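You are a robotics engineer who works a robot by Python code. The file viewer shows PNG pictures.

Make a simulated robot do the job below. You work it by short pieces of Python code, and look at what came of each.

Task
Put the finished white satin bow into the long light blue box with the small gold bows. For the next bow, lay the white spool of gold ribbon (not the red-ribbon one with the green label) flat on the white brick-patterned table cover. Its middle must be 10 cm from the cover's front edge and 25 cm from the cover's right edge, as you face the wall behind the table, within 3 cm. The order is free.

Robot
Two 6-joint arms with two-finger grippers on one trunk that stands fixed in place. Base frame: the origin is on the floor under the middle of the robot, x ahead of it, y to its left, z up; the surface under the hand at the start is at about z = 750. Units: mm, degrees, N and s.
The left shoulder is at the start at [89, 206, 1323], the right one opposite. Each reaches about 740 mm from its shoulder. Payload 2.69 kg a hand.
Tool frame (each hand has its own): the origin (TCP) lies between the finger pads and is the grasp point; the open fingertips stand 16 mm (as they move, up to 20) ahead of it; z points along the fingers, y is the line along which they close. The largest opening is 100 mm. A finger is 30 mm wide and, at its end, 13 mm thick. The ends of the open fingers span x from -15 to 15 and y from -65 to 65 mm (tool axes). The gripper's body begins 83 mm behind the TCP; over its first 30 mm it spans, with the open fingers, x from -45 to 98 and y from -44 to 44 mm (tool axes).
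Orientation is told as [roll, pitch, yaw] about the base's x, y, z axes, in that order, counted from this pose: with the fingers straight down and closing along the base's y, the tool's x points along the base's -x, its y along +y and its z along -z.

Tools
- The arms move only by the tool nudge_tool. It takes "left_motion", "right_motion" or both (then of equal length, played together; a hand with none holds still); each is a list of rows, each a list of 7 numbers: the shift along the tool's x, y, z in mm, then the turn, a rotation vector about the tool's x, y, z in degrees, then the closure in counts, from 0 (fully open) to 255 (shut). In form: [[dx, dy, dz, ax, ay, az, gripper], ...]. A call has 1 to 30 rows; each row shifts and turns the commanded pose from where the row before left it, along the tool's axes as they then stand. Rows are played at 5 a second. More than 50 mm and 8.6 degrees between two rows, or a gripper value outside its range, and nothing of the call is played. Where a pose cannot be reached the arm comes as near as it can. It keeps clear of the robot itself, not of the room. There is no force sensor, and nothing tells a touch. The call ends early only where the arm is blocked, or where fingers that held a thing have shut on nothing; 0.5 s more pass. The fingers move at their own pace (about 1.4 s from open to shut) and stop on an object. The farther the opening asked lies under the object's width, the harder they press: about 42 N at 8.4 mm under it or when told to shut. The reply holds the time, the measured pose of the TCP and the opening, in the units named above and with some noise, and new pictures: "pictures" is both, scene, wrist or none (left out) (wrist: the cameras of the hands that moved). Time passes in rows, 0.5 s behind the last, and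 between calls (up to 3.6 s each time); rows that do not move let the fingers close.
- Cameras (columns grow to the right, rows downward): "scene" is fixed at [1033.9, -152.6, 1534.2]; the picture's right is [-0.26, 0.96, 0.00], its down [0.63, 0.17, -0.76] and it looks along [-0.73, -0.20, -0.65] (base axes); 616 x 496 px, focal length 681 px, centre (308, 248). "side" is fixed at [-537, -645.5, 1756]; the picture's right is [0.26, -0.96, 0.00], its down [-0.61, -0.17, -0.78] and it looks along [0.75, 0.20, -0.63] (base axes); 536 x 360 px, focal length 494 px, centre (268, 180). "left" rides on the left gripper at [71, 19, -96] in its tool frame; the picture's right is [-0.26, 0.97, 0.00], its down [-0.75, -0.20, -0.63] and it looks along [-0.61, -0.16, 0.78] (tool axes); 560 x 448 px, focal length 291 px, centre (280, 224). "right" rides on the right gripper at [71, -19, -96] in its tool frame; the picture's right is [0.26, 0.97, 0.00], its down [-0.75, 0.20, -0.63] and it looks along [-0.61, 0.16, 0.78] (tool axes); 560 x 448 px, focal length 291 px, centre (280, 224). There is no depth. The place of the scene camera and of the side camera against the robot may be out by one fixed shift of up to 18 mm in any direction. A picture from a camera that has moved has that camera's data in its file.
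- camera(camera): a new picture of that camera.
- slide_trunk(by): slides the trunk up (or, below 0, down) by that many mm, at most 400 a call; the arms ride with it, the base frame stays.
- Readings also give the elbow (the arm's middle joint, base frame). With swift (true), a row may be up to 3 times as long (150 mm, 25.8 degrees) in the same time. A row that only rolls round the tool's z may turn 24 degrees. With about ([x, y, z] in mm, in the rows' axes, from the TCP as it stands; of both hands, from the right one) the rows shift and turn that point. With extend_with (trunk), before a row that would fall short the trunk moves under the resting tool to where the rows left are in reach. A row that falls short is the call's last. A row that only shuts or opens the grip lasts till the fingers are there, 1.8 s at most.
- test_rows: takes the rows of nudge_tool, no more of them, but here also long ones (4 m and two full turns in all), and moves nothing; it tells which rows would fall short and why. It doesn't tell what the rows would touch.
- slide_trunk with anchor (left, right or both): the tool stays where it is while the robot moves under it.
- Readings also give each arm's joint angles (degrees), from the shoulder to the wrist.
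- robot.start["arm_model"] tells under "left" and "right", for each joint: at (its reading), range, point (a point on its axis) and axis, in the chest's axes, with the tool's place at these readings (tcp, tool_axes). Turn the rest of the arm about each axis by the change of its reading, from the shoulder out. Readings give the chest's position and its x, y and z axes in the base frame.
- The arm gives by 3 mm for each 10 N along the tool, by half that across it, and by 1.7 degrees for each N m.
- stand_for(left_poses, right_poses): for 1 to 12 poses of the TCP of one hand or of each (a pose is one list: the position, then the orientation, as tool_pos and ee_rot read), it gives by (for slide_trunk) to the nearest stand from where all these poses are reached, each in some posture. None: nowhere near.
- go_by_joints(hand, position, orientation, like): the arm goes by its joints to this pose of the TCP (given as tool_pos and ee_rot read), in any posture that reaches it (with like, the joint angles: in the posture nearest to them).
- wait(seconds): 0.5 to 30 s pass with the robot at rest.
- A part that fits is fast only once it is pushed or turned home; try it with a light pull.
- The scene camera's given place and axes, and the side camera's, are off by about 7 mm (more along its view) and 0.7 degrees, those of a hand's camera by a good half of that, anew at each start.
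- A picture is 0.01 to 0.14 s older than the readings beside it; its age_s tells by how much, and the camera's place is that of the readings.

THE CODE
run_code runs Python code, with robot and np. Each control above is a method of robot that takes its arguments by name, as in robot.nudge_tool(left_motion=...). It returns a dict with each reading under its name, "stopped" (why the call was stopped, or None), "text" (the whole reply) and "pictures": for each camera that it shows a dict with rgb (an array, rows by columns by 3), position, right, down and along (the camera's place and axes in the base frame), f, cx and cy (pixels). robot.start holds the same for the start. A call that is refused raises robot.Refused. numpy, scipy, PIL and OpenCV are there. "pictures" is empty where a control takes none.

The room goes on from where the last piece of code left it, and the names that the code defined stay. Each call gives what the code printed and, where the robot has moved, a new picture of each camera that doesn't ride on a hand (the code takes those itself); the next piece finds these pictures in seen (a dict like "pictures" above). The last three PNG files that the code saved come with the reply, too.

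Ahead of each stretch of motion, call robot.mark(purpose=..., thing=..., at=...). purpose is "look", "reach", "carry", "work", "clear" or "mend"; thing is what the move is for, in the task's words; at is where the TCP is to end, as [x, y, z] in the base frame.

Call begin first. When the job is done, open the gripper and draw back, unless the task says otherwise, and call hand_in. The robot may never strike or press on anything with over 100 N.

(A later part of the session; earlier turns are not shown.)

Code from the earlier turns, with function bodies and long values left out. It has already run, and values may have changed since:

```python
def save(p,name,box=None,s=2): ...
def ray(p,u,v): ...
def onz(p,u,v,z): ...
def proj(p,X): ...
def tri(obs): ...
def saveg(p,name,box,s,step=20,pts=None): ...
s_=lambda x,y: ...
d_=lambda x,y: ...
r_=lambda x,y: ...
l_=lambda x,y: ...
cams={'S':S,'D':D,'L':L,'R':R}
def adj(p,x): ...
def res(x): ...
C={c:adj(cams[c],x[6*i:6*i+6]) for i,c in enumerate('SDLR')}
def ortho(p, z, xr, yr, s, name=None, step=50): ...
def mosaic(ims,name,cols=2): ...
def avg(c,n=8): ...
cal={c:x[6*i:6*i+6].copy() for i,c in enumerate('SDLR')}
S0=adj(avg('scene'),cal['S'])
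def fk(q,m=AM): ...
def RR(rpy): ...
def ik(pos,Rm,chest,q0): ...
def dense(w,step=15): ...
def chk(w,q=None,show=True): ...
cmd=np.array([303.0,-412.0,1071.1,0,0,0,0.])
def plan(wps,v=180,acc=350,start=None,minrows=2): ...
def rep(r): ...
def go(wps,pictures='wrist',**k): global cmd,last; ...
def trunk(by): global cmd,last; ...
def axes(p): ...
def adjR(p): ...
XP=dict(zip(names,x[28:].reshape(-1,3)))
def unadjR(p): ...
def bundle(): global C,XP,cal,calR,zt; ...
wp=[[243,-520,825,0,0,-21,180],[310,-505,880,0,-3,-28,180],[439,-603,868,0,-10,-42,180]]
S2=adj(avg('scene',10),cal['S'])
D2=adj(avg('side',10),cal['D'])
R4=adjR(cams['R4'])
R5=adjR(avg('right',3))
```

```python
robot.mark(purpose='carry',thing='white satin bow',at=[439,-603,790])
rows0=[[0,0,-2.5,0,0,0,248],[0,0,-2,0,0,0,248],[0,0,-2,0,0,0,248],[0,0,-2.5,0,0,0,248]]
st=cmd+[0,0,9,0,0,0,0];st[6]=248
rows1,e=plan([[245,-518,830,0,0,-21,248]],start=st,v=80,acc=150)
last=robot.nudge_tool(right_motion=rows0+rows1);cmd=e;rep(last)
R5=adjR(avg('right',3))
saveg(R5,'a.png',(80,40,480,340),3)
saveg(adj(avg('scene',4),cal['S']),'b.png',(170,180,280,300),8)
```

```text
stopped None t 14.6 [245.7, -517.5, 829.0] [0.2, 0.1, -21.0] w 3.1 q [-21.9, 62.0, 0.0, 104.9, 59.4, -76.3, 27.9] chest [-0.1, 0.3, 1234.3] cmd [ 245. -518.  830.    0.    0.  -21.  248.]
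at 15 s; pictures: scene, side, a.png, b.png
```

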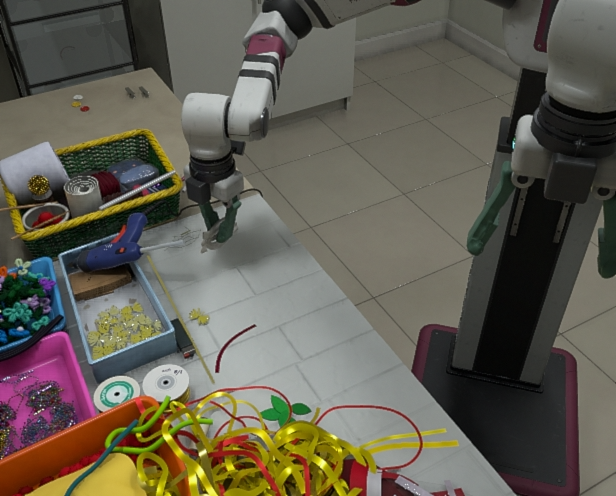

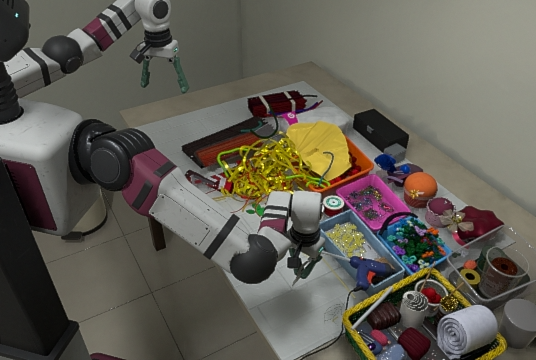

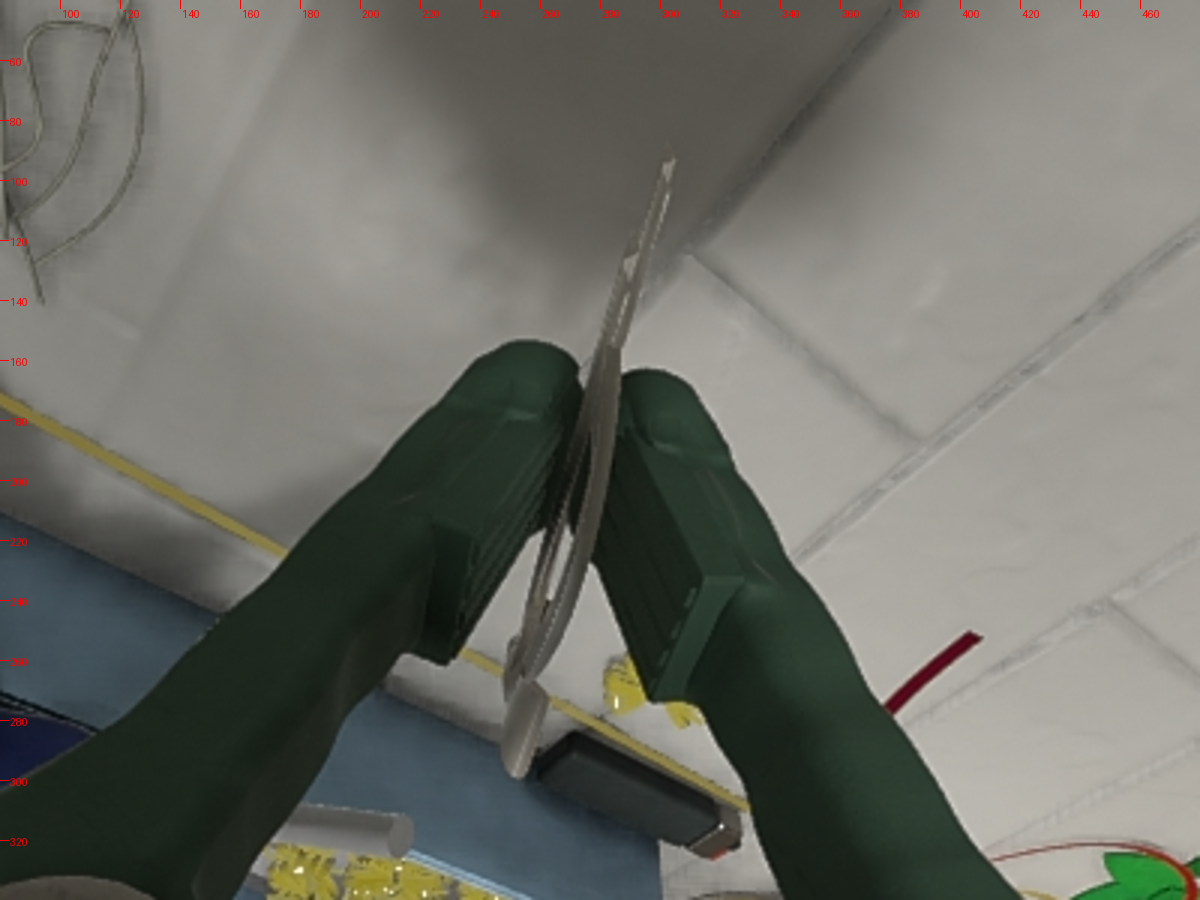

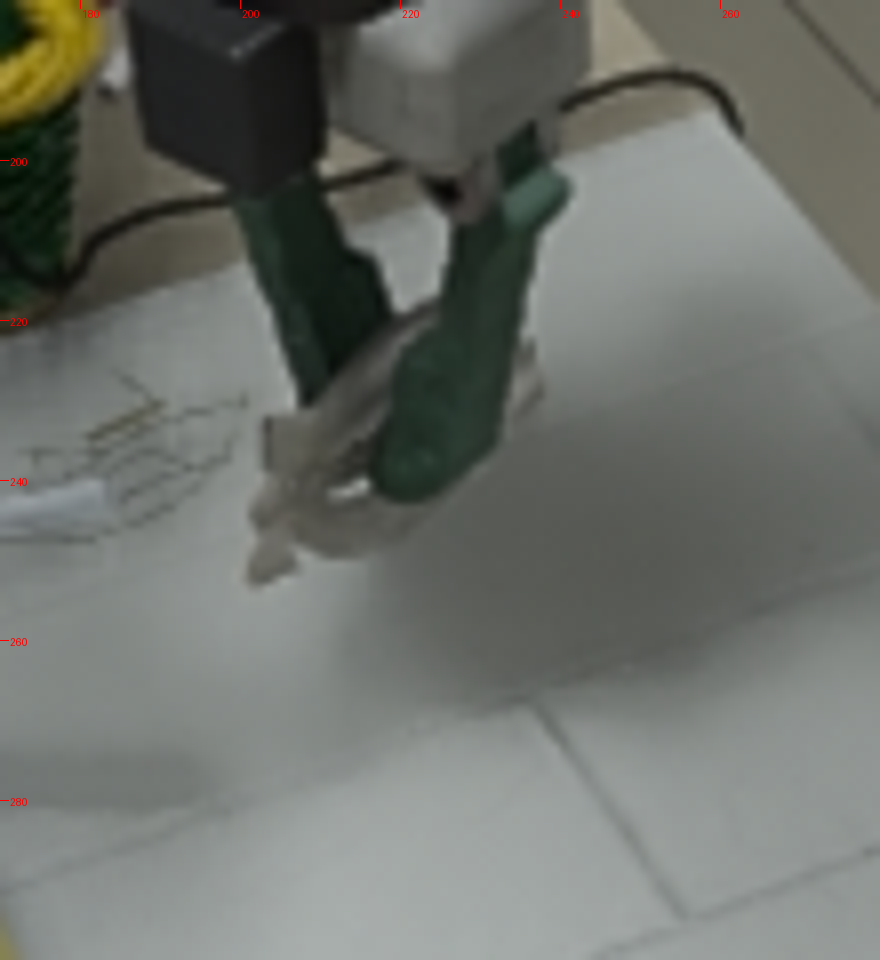

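```python
S3=adj(avg('scene',6),cal['S']);D3=adj(avg('side',6),cal['D'])
tp=cmd[:3]+[.7,.5,0];Rm=RR(cmd[3:6])
def ontool(p,u,v):
    o,d=ray(p,u,v);n=Rm[:,1];X=o+d*((tp-o)@n)/(d@n);return Rm.T@(X-tp)
for u,v in[(252,586),(295,572),(345,558),(420,525),(480,465),(542,392),(265,420),(400,320)]:print(ontool(S3,170+u/8,180+v/8))
g1=XP['glue'];g2,e=tri([(C['S'],567/4,150+402/4),(C['D'],170+903/5,170+452/5),(C['R'],63,23),(C['R2'],150,274)]);print(g1,g2,e)
g3,e=tri([(C['S'],487/4,150+402/4),(C['D'],170+958/5,170+441/5),(C['R'],34,27)]);print(g3,e)
o=XP['bc'][:2];es=(XP['bc3']-XP['bc2'])[:2];es/=np.linalg.norm(es);et=(XP['bc2']-XP['bc'])[:2];print(np.linalg.norm(et));et/=np.linalg.norm(et);print(es,et)
B=lambda s,t:list(o+s*es+t*et)
def clr(p):
    Rm=RR(p[3:6]);G=np.array([g1+(g2-g1)*k for k in np.linspace(0,1,10)]+[g3]);l=(G-p[:3])@Rm
    db=lambda lo,hi:np.linalg.norm(np.maximum(0,np.maximum(np.array(lo)-l,l-np.array(hi))),axis=1).min()
    return round(db([-45,-44,-140],[105,44,-83])),round(db([-45,-20,-83],[45,20,42]))
w=[list(cmd[:6])+[-70],[315,-495,885,4,-2,-30,-70],B(66,57)+[885,18,-8,-52,-70],B(66,57)+[798,18,-8,-52,-157],B(86,57)+[806,18,-8,-52,-157],B(80,50)+[865,12,-8,-45,-157],[504,-487,860,0,-10,-22,-157]]
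chk(w,last['right_joint angles'])
print([clr(p) for p in dense(w,20)])
saveg(D3,'b.png',(275,240,345,300),12,step=10)
```

```text
[-45.9  -0.   18.1]
[-34.   -0.   22.8]
[-20.   -0.   28.8]
[ 2.  -0.  35.1]
[21.1  0.  31.8]
[41.4 -0.  25.4]
[-36.7  -0.  -18.7]
[  2.6  -0.  -18.7]
[ 301.8 -554.6  840.7] [ 315.  -626.5  818. ] [array([-1.2,  0.2]), array([-0.5, -0.4]), array([ 0.8, -1.1]), array([-0.8, -0.1])]
[ 326.  -653.5  821.3] [array([-0.3, -0. ]), array([-0. , -0.1]), array([ 0.3, -0.2])]
121.53317373486611
[-0.8 -0.7] [ 0.7 -0.7]
[315, -495, 885, 4, -2, -30, -70] [-11.6  66.3   0.  107.8  66.1 -82.1  42.6] dq 1.7 e 0.0
[np.float64(430.7479793311975), np.float64(-599.7934052842128), 885, 18, -8, -52, -70] [ 21.6  58.2   0.   52.8  66.5 -74.6  24.3] dq 5.7 e 0.0
[np.float64(430.7479793311975), np.float64(-599.7934052842128), 798, 18, -8, -52, -157] [ 21.6  58.2   0.   52.8  66.5 -74.6  24.3] dq 0 e 0.0
[np.float64(415.55166600681525), np.float64(-612.7961765791024), 806, 18, -8, -52, -157] [ 19.5  61.    0.   53.3  70.  -74.6  23.1] dq 1.7 e 0.0
[np.float64(415.11556025259773), np.float64(-603.9912675523641), 865, 12, -8, -45, -157] [ 18.5  66.6   0.   66.4  69.4 -84.8  28. ] dq 3.3 e 0.0
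[504, -487, 860, 0, -10, -22, -157] [  33.5   43.5    0.    73.5   37.6 -100.5   19.4] dq 2.4 e 0.0
[(86, 9), (99, 15), (112, 27), (125, 41), (122, 38), (119, 37), (115, 38), (111, 44), (105, 58), (100, 75), (95, 91), (73, 84), (51, 77), (30, 69), (10, 62), (19, 50), (50, 59), (82, 66), (81, 79), (84, 92), (89, 105), (98, 119), (108, 134), (120, 150), (133, 167)]
at 15 s; pictures: b.png
```

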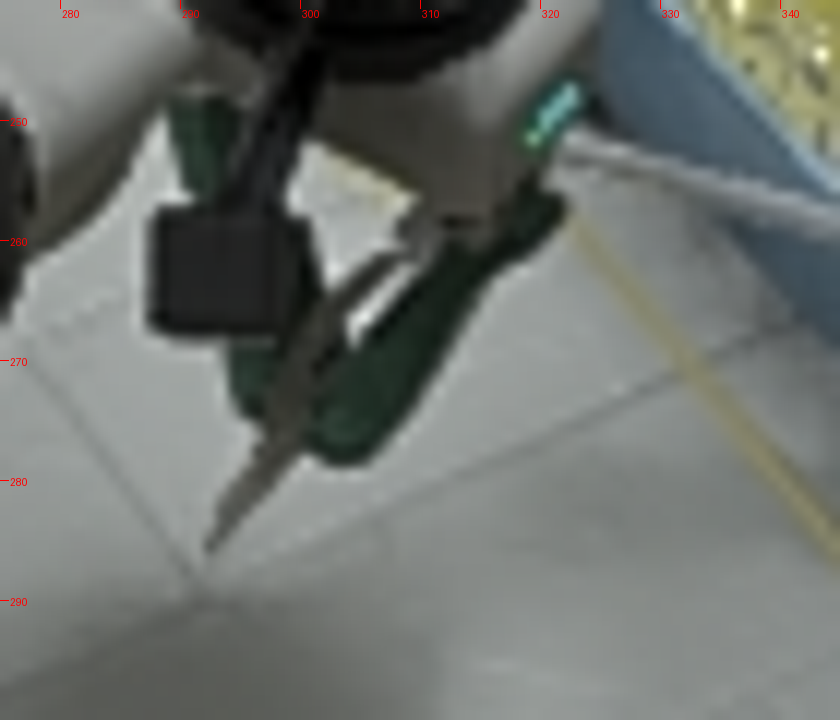

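```python
B=lambda s,t:[float(z) for z in o+s*es+t*et]
w=[list(cmd[:6])+[-70],[262,-497,858,1,0,-23,-70],[335,-500,882,5,-2,-33,-70],B(58,57)+[878,14,-6,-54,-70],B(58,57)+[793,14,-6,-54,-155],B(76,57)+[802,14,-6,-54,-155],B(72,50)+[865,10,-8,-45,-155],[504,-487,860,0,-10,-22,-155]]
chk(w,last['right_joint angles'])
cl=[clr(p) for p in dense(w,15)];print(cl)
wp=[p[:6]+[248] for p in w[1:4]]
tr=robot.test_rows(right_motion=plan(wp,v=150,acc=250)[0]);print(tr['text'])
if 'every row' in tr['text'] and min(c[0] for c in cl)>20:
    robot.mark(purpose='carry',thing='white satin bow',at=B(58,57)+[793])
    go(wp,v=150,acc=250)
    cams['R6']=avg('right',5);R6=adjR(cams['R6']);saveg(R6,'a.png',(0,0,560,448),2.4,pts=XP.values())
```

```text
[262, -497, 858, 1, 0, -23, -70] [-21.4  66.    0.  111.3  62.6 -78.3  36.1] dq 2.8 e 0.0
[335, -500, 882, 5, -2, -33, -70] [ -6.1  62.8   0.  102.4  64.7 -85.   42. ] dq 2.2 e 0.0
[436.8265046609504, -594.5922967662569, 878, 14, -6, -54, -70] [ 26.8  54.9   0.   47.9  58.8 -77.5  26.5] dq 7.0 e 0.0
[436.8265046609504, -594.5922967662569, 793, 14, -6, -54, -155] [ 26.8  54.9   0.   47.9  58.8 -77.5  26.5] dq 0 e 0.0
[423.14982266900637, -606.2947909316575, 802, 14, -6, -54, -155] [ 24.4  57.6   0.   49.9  61.9 -78.2  26.3] dq 1.6 e 0.0
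[421.1940855823506, -598.7901590344082, 865, 10, -8, -45, -155] [ 20.1  64.6   0.   66.9  65.2 -86.7  29.6] dq 3.7 e 0.0
[504, -487, 860, 0, -10, -22, -155] [  33.5   43.4    0.    73.2   37.4 -100.2   19.3] dq 2.3 e 0.0
[(88, 18), (101, 23), (104, 22), (108, 27), (112, 33), (117, 39), (121, 47), (119, 46), (116, 45), (114, 45), (111, 48), (109, 53), (106, 62), (103, 73), (100, 84), (99, 95), (82, 91), (66, 87), (50, 82), (36, 78), (25, 73), (20, 61), (36, 65), (52, 67), (67, 70), (83, 72), (83, 81), (85, 91), (89, 100), (94, 110), (100, 120), (107, 131), (115, 143), (124, 155), (133, 167)]
every row is in reach
at 15 s; pictures: scene, side
```

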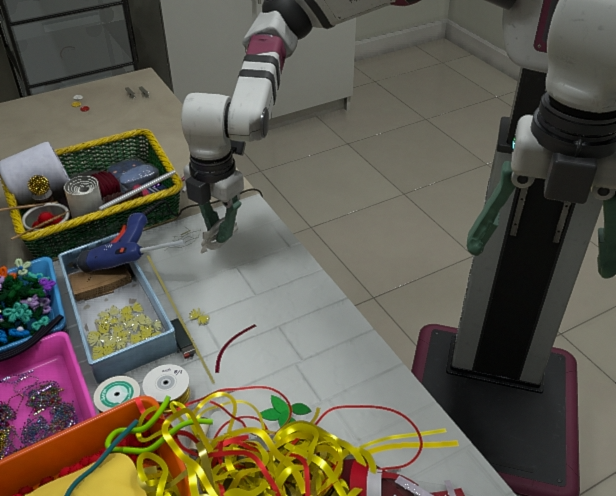

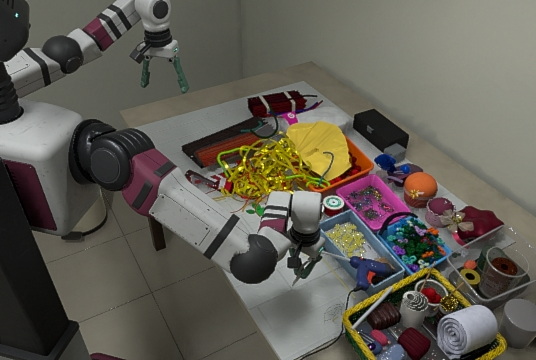

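```python
wp[-1]=B(54,58)+[878,14,-6,-54,248]
robot.mark(purpose='carry',thing='white satin bow',at=B(54,58)+[793])
go(wp,v=150,acc=250)
cams['R6']=avg('right',5);R6=adjR(cams['R6'])
Rm=RR(cmd[3:6]);bp=[cmd[:3]+[0,0,-85]+Rm@q for q in([-46,0,18],[-20,0,29],[2,0,35],[21,0,32],[42,0,26])];print(bp)
saveg(R6,'a.png',(0,0,560,448),2.4,pts=list(XP.values())+bp)
mosaic([ortho(p,z,(340,560),(-700,-480),3,step=20) for z in(757,797) for p in (S3,R6)],'b.png')
```

```text
stopped None t 17.3 [442.2, -591.7, 877.8] [14.2, -5.9, -53.7] w 3.1 q [27.9, 54.4, 0.0, 47.2, 58.2, -77.8, 26.3] chest [0.4, 0.3, 1234.3] cmd [ 440.6 -592.7  878.    14.    -6.   -54.   248. ]
[array([ 472.1, -628.6,  780.4]), array([ 459.7, -607. ,  767.1]), array([ 448.3, -589. ,  759. ]), array([ 436.5, -573.9,  759.9]), array([ 422.7, -557.3,  763.5])]
at 17 s; pictures: scene, side, a.png, b.png
```

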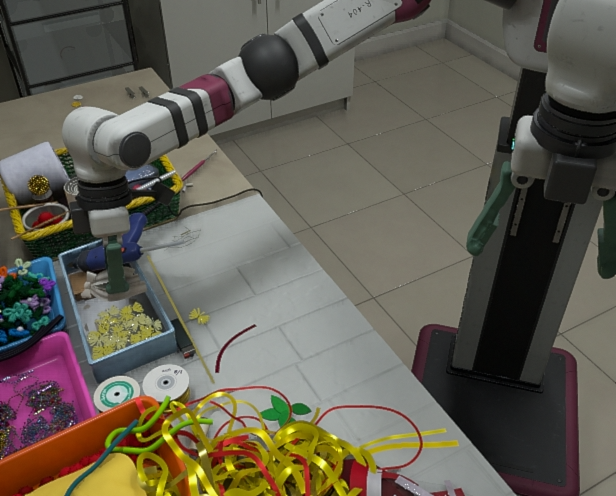

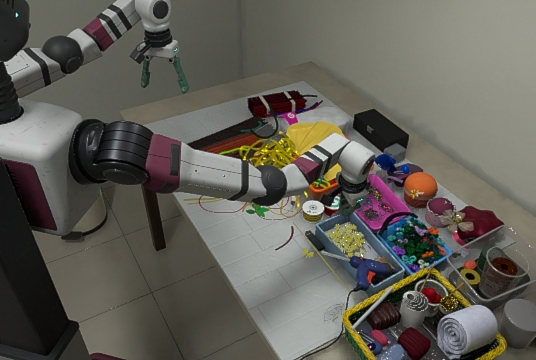

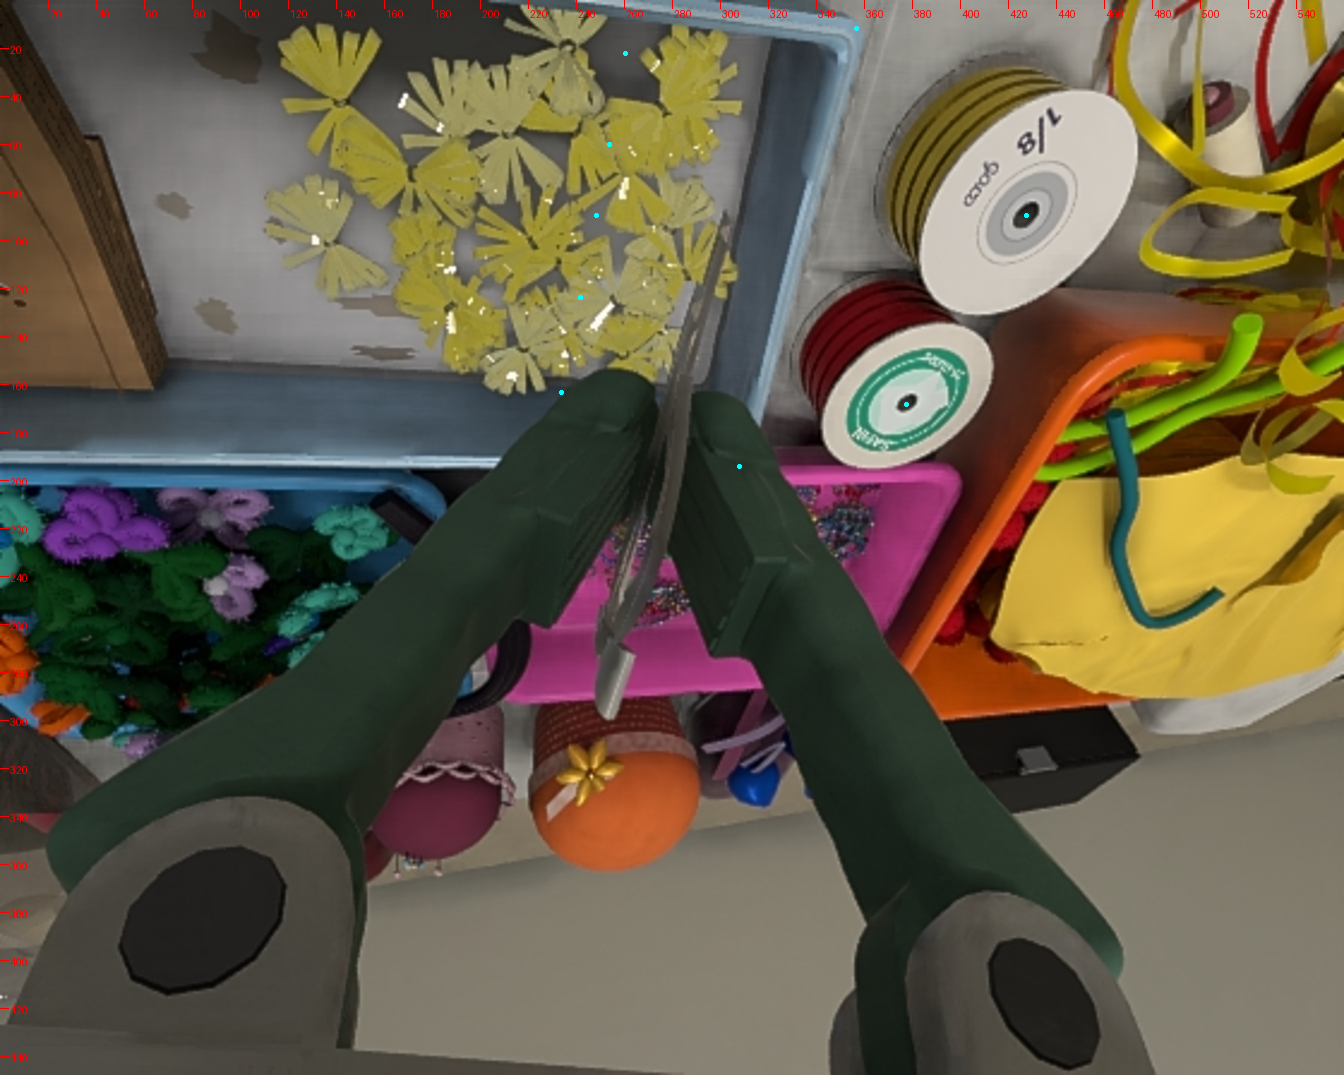

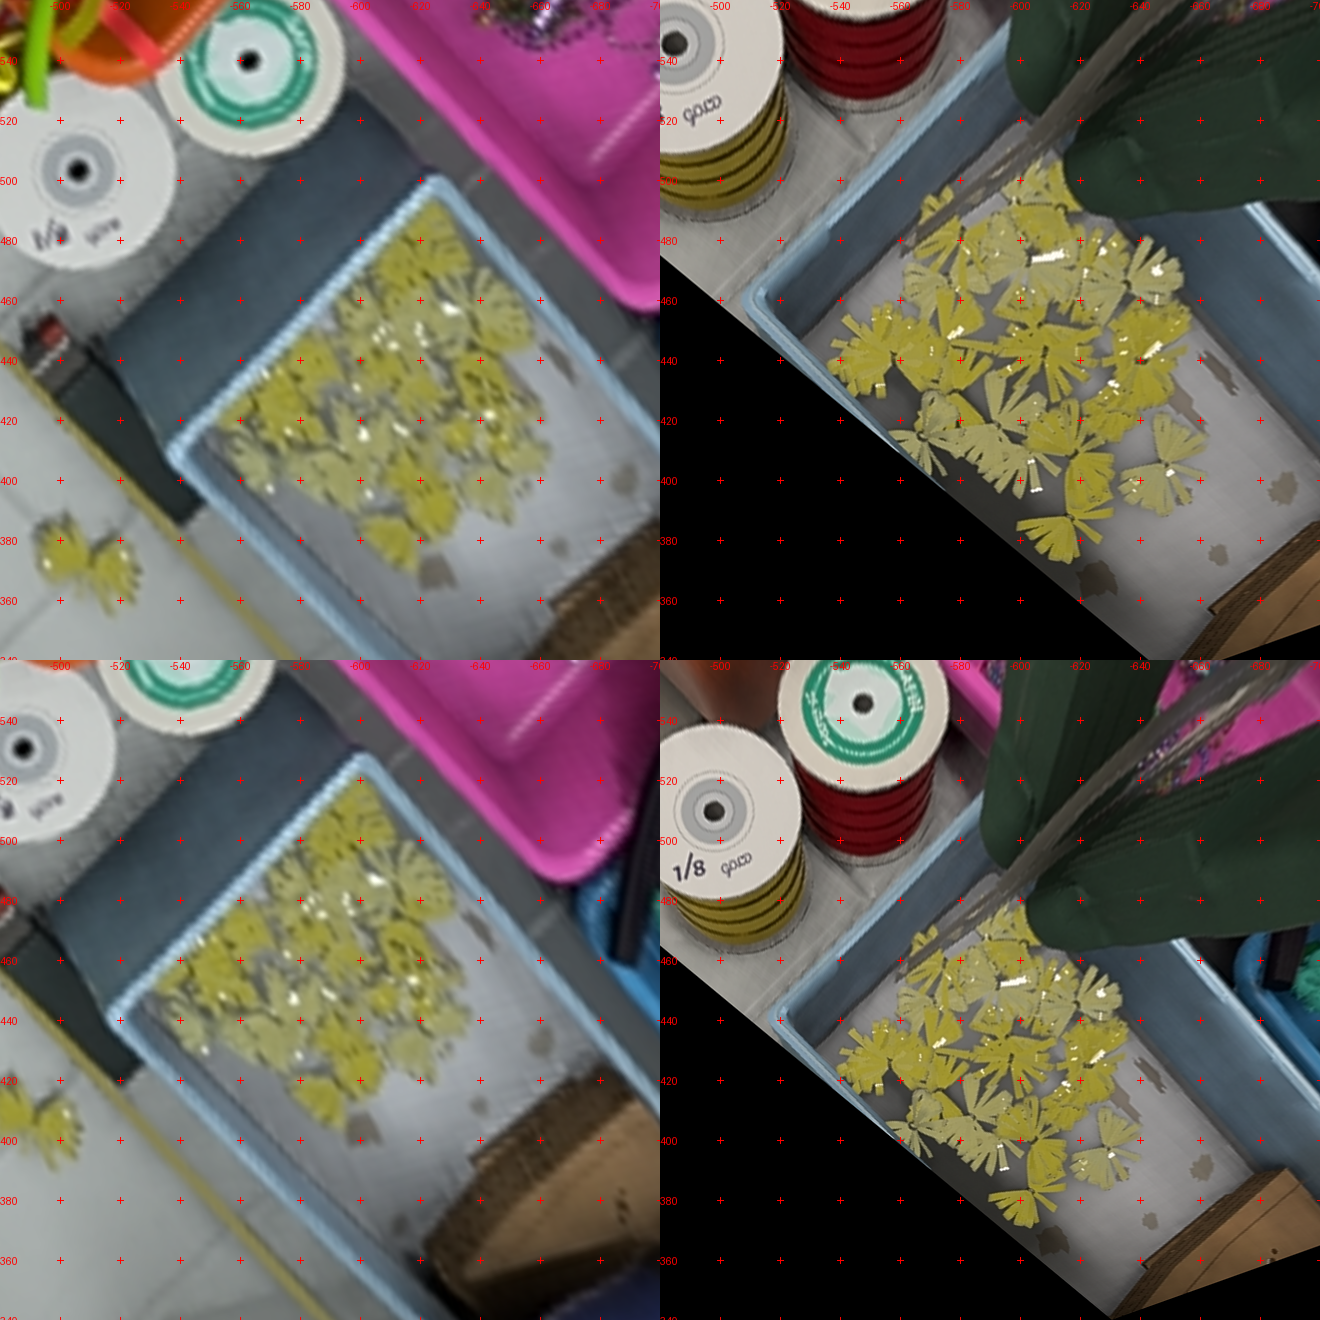

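```python
trunk(-81)
R7=adjR(avg('right',3));saveg(R7,'a.png',(0,0,560,448),2)
saveg(adj(avg('scene',4),cal['S']),'b.png',(40,200,220,400),5)
saveg(adj(avg('side',4),cal['D']),'c.png',(290,160,420,300),7)
```

```text
stopped None t 18.9 [442.9, -591.0, 797.1] [14.1, -6.1, -53.7] w 3.1 q [27.3, 54.5, 0.0, 48.2, 58.2, -77.8, 26.9] chest [-0.4, -0.1, 1152.0] cmd [ 440.6 -592.7  797.    14.    -6.   -54.   248. ]
at 20 s; pictures: scene, side, a.png, b.png, c.png
```

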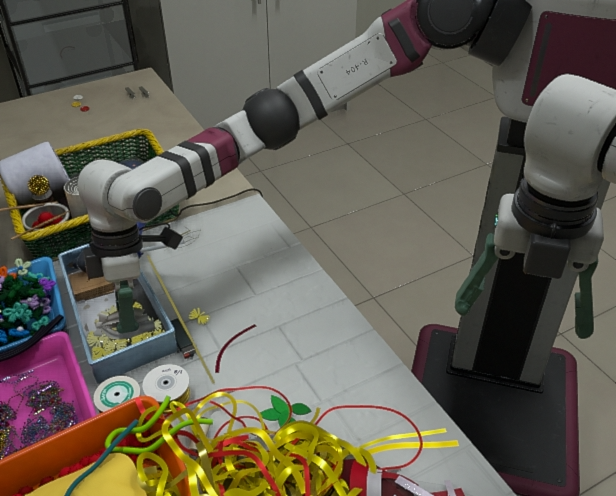

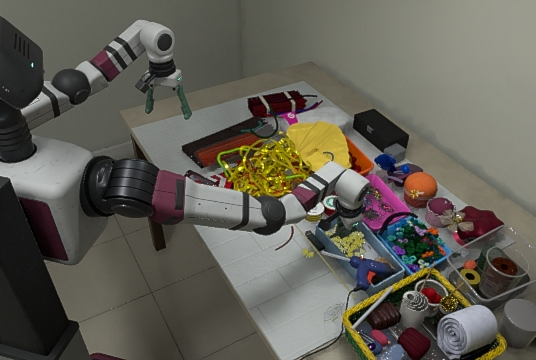

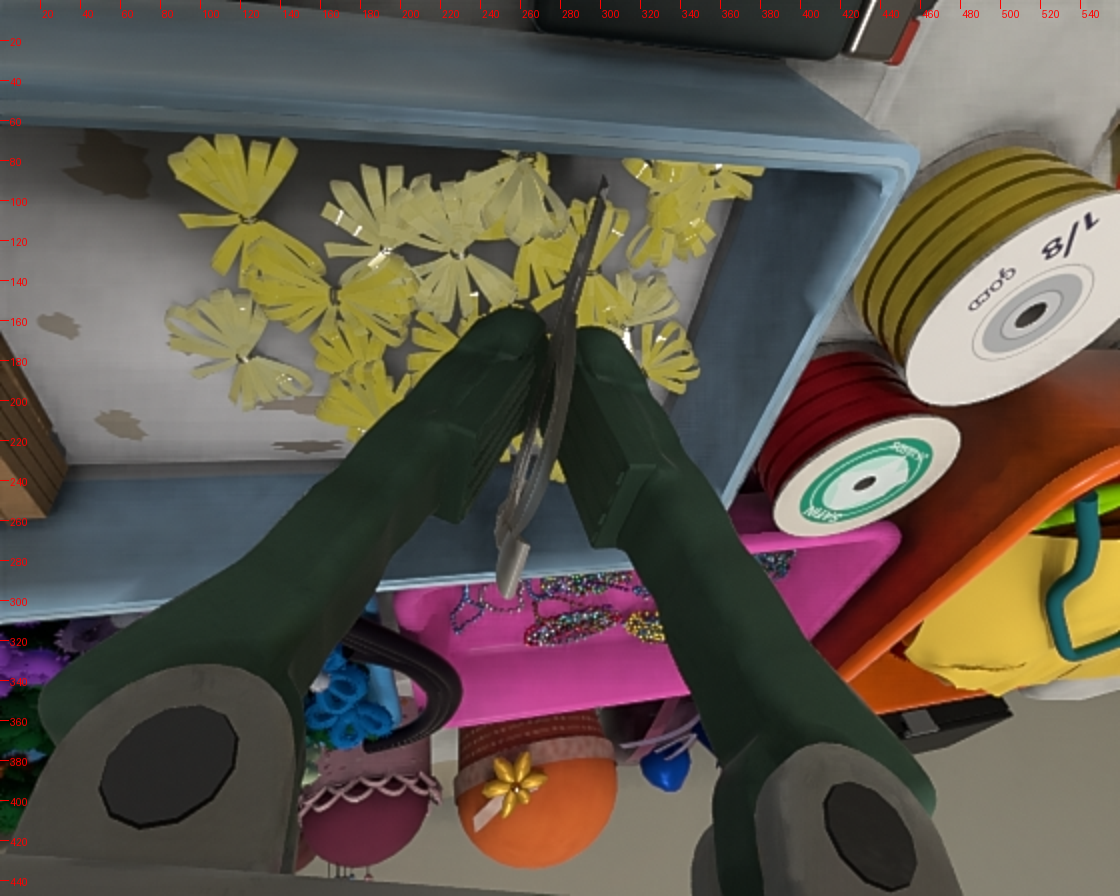

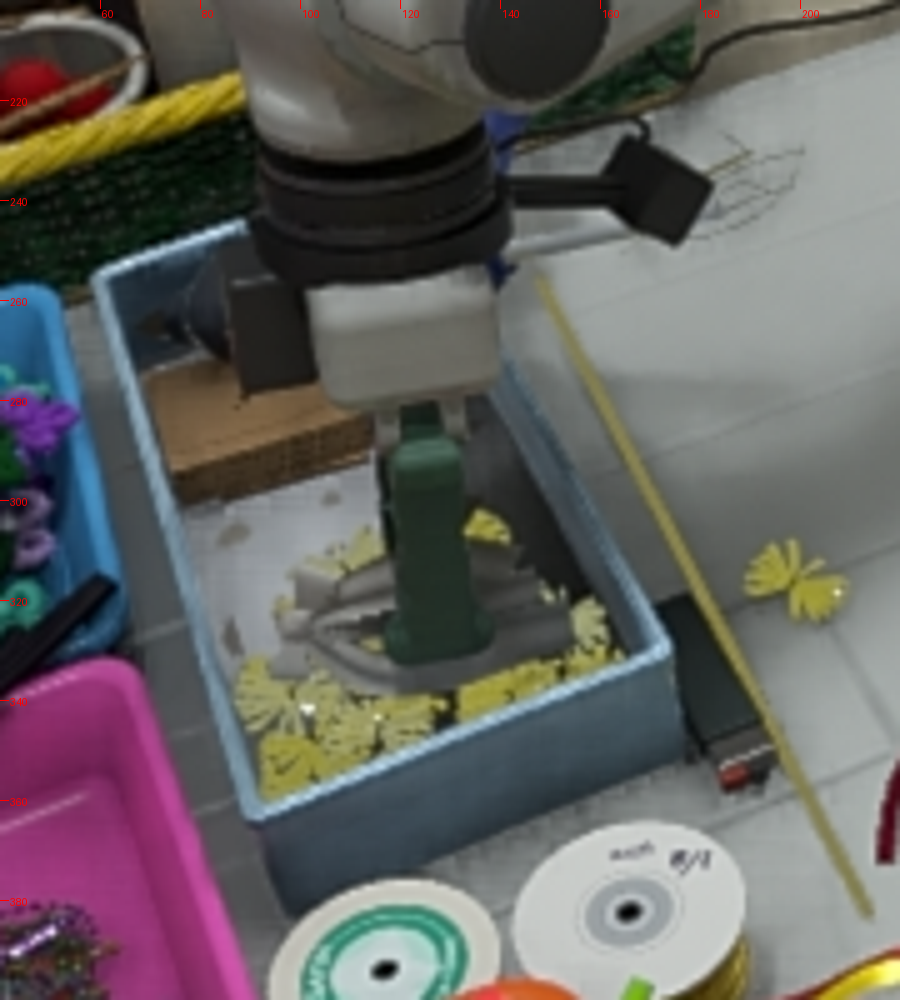

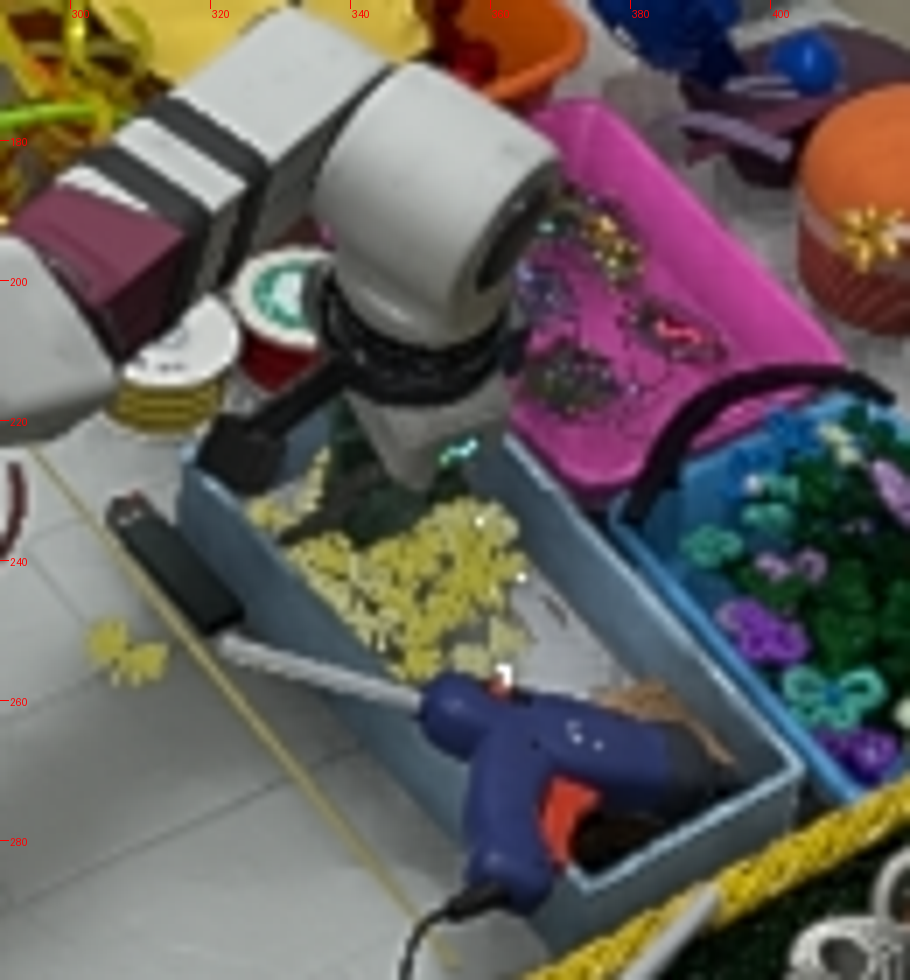

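```python
robot.mark(purpose='clear',thing='white satin bow',at=B(77,58)+[803])
r0,e0=plan([B(56,58)+[794.5,14,-6,-54,248]],minrows=2)
e0[6]=222
r1,e=plan([B(68,58)+[796,14,-6,-54,150],B(77,58)+[803,14,-6,-54,105]],start=e0,minrows=6)
last=robot.nudge_tool(right_motion=r0+r1);cmd=e;rep(last)
R7=adjR(avg('right',3));saveg(R7,'a.png',(0,0,560,448),2)
saveg(adj(avg('scene',4),cal['S']),'b.png',(40,200,220,400),5)
mosaic([ortho(p,z,(450,630),(-590,-410),3.6,step=20) for z in(784,795) for p in (R6,C['R1'])],'c.png')
```

```text
stopped None t 22.4 [424.3, -606.7, 803.2] [14.0, -5.9, -53.9] w 58.3 q [25.7, 57.1, 0.0, 47.7, 61.3, -78.0, 24.9] chest [0.1, -0.0, 1152.1] cmd [ 423.1 -607.6  803.    14.    -6.   -54.   105. ]
at 22 s; pictures: scene, side, a.png, b.png, c.png
```

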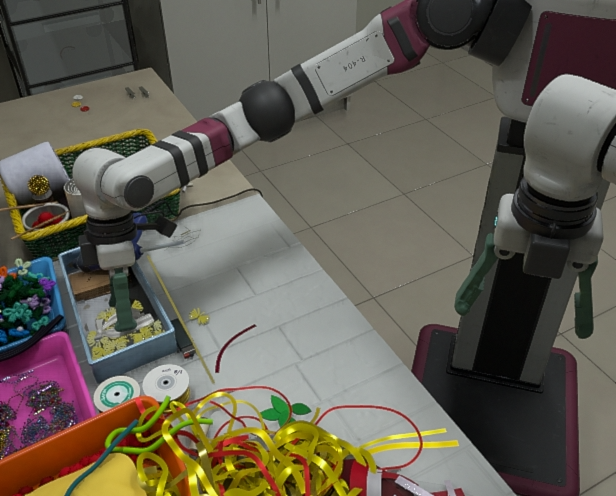

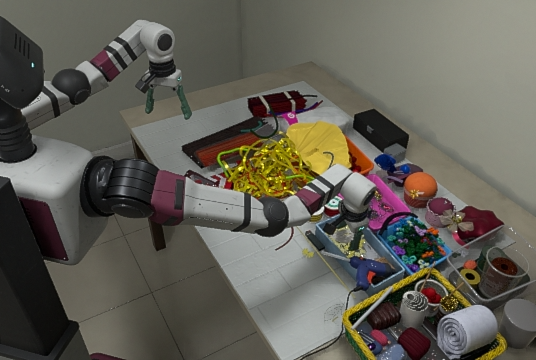

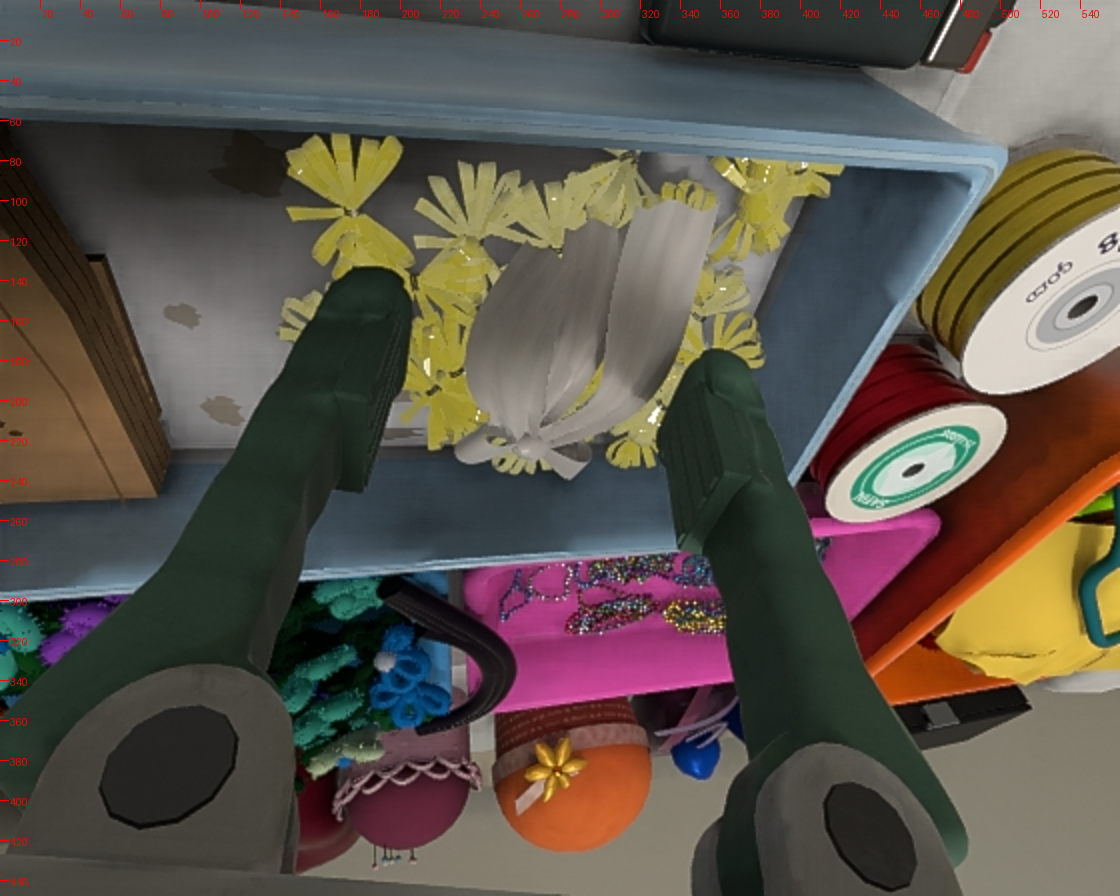

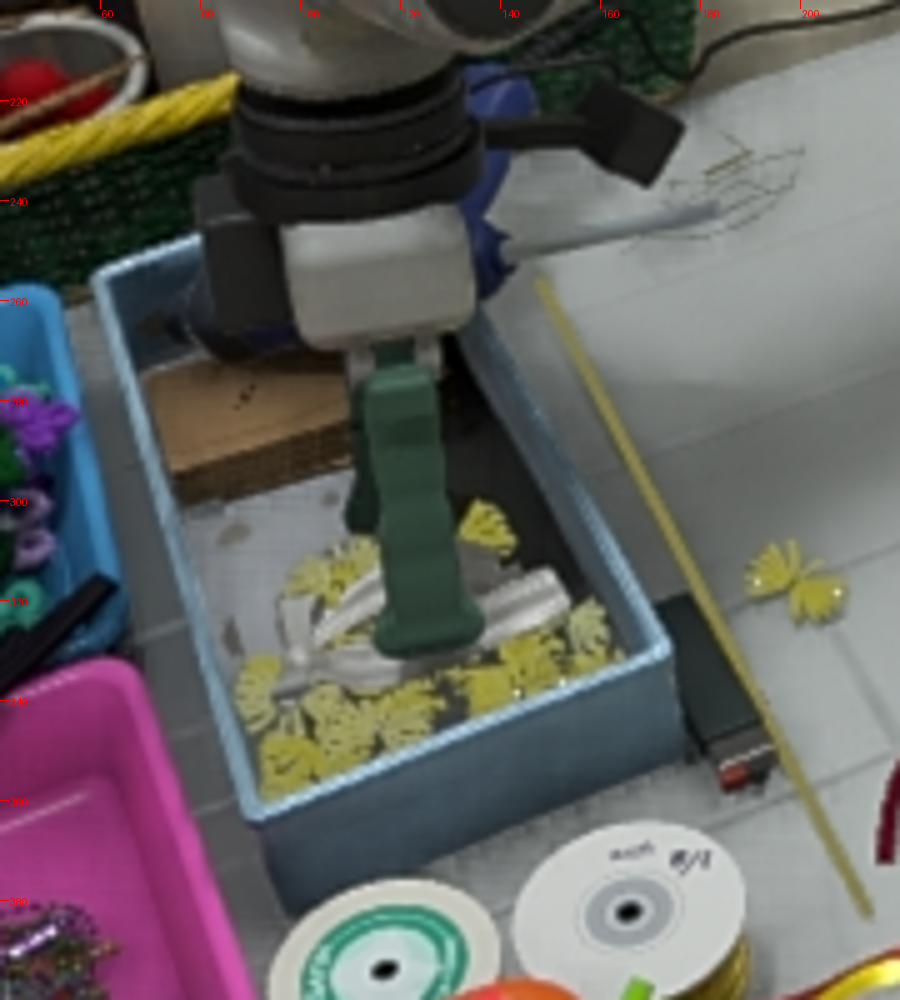

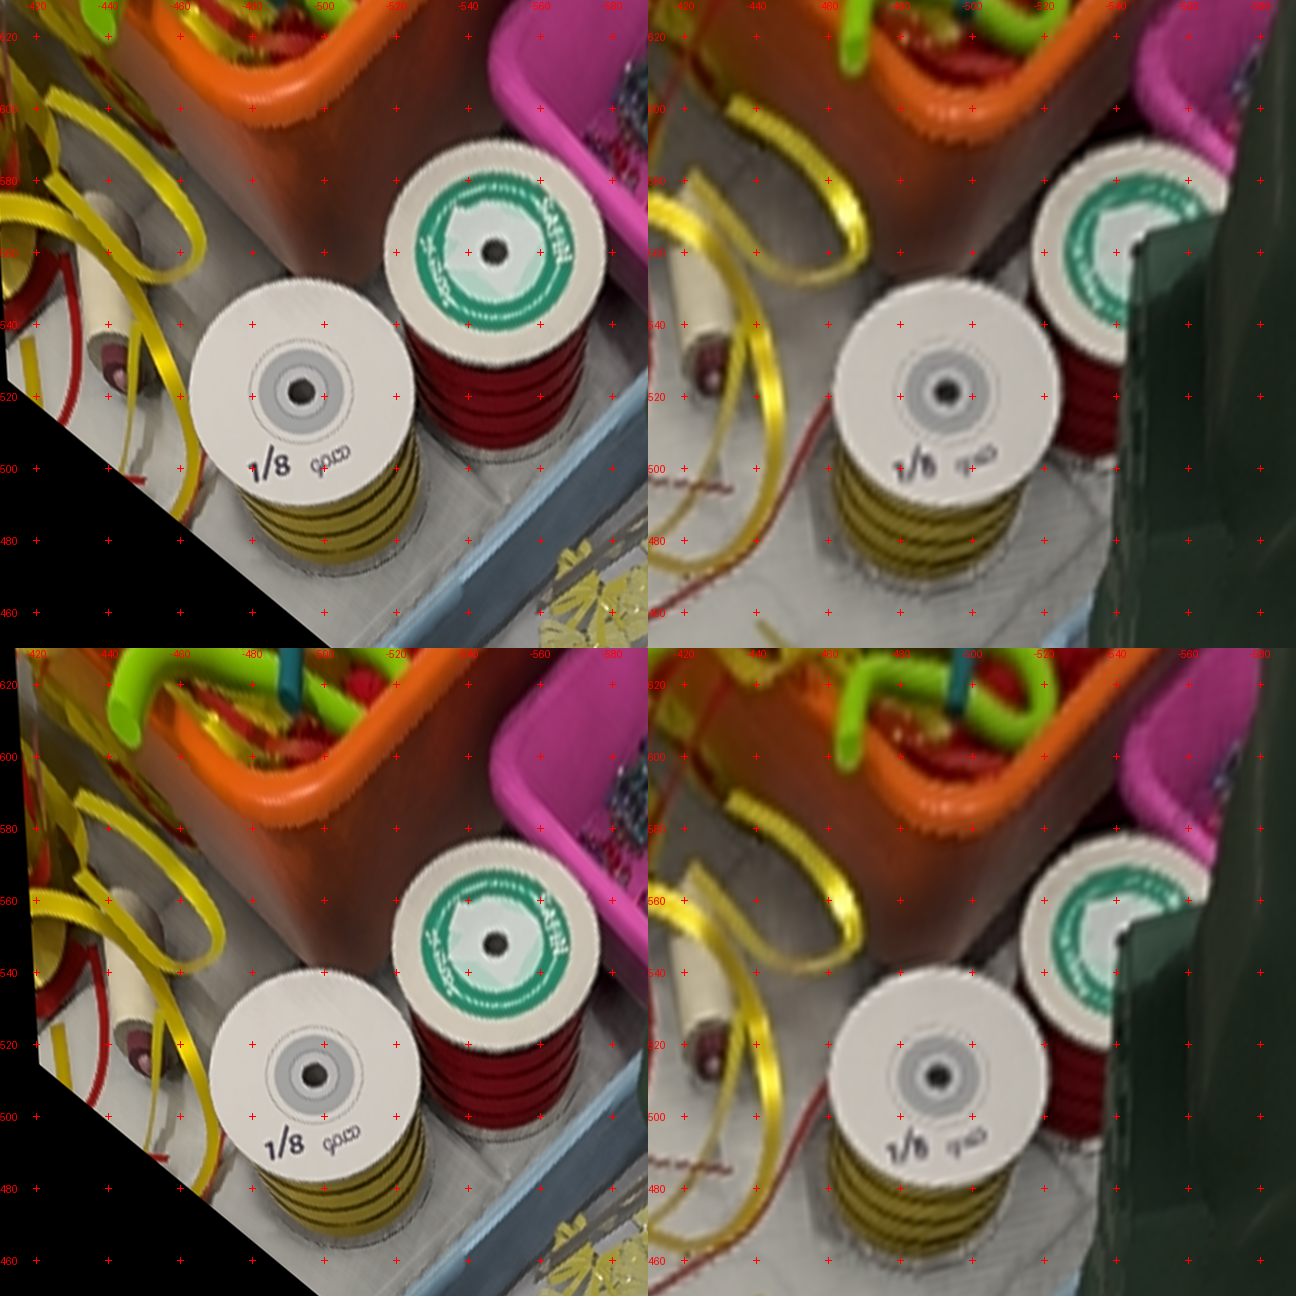

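```python
yaw=-18;fw=np.array([np.cos(np.radians(yaw)),np.sin(np.radians(yaw)),0]);off=np.array([1.2,.9,0])
G=np.array([521.3,-493.6,777])-5.5*fw;zg=RR([0,-10,yaw])[:,2]
wp=[B(72,52)+[848,11,-7,-48,95],list(G-off-70*zg)+[0,-10,yaw,54]]
tr=robot.test_rows(right_motion=plan(wp,v=130)[0]);print(tr['text'])
print(np.abs(np.array(plan(wp,v=130)[0])).max(0))
robot.mark(purpose='reach',thing='white spool of gold ribbon',at=[float(z) for z in G])
go(wp,v=110)
cams['R8']=avg('right',5);R8=adjR(cams['R8']);Rm=RR(cmd[3:6])
fp=[G+Rm@[a,b,c] for a in(-15,15) for b in(-52,-39,39,52) for c in(14,)]
saveg(R8,'a.png',(0,0,560,448),2.4,pts=list(XP.values())+fp)
ortho(R8,784,(450,630),(-590,-410),5,'b.png',step=10)
print(robot.test_rows(right_motion=plan([list(G-off)+[0,-10,yaw,54]])[0])['text'])
```

```text
every row is in reach
[  7.   33.5  24.7   1.3   0.3   6.2 104. ]
stopped None t 24.9 [503.6, -486.3, 846.4] [0.1, -9.7, -18.0] w 78.7 q [33.2, 42.2, 0.0, 70.5, 36.9, -97.5, 14.1] chest [0.1, -0.3, 1152.1] cmd [ 503.3 -489.   845.9    0.   -10.   -18.    54. ]
every row is in reach
at 25 s; pictures: scene, side, a.png, b.png
```

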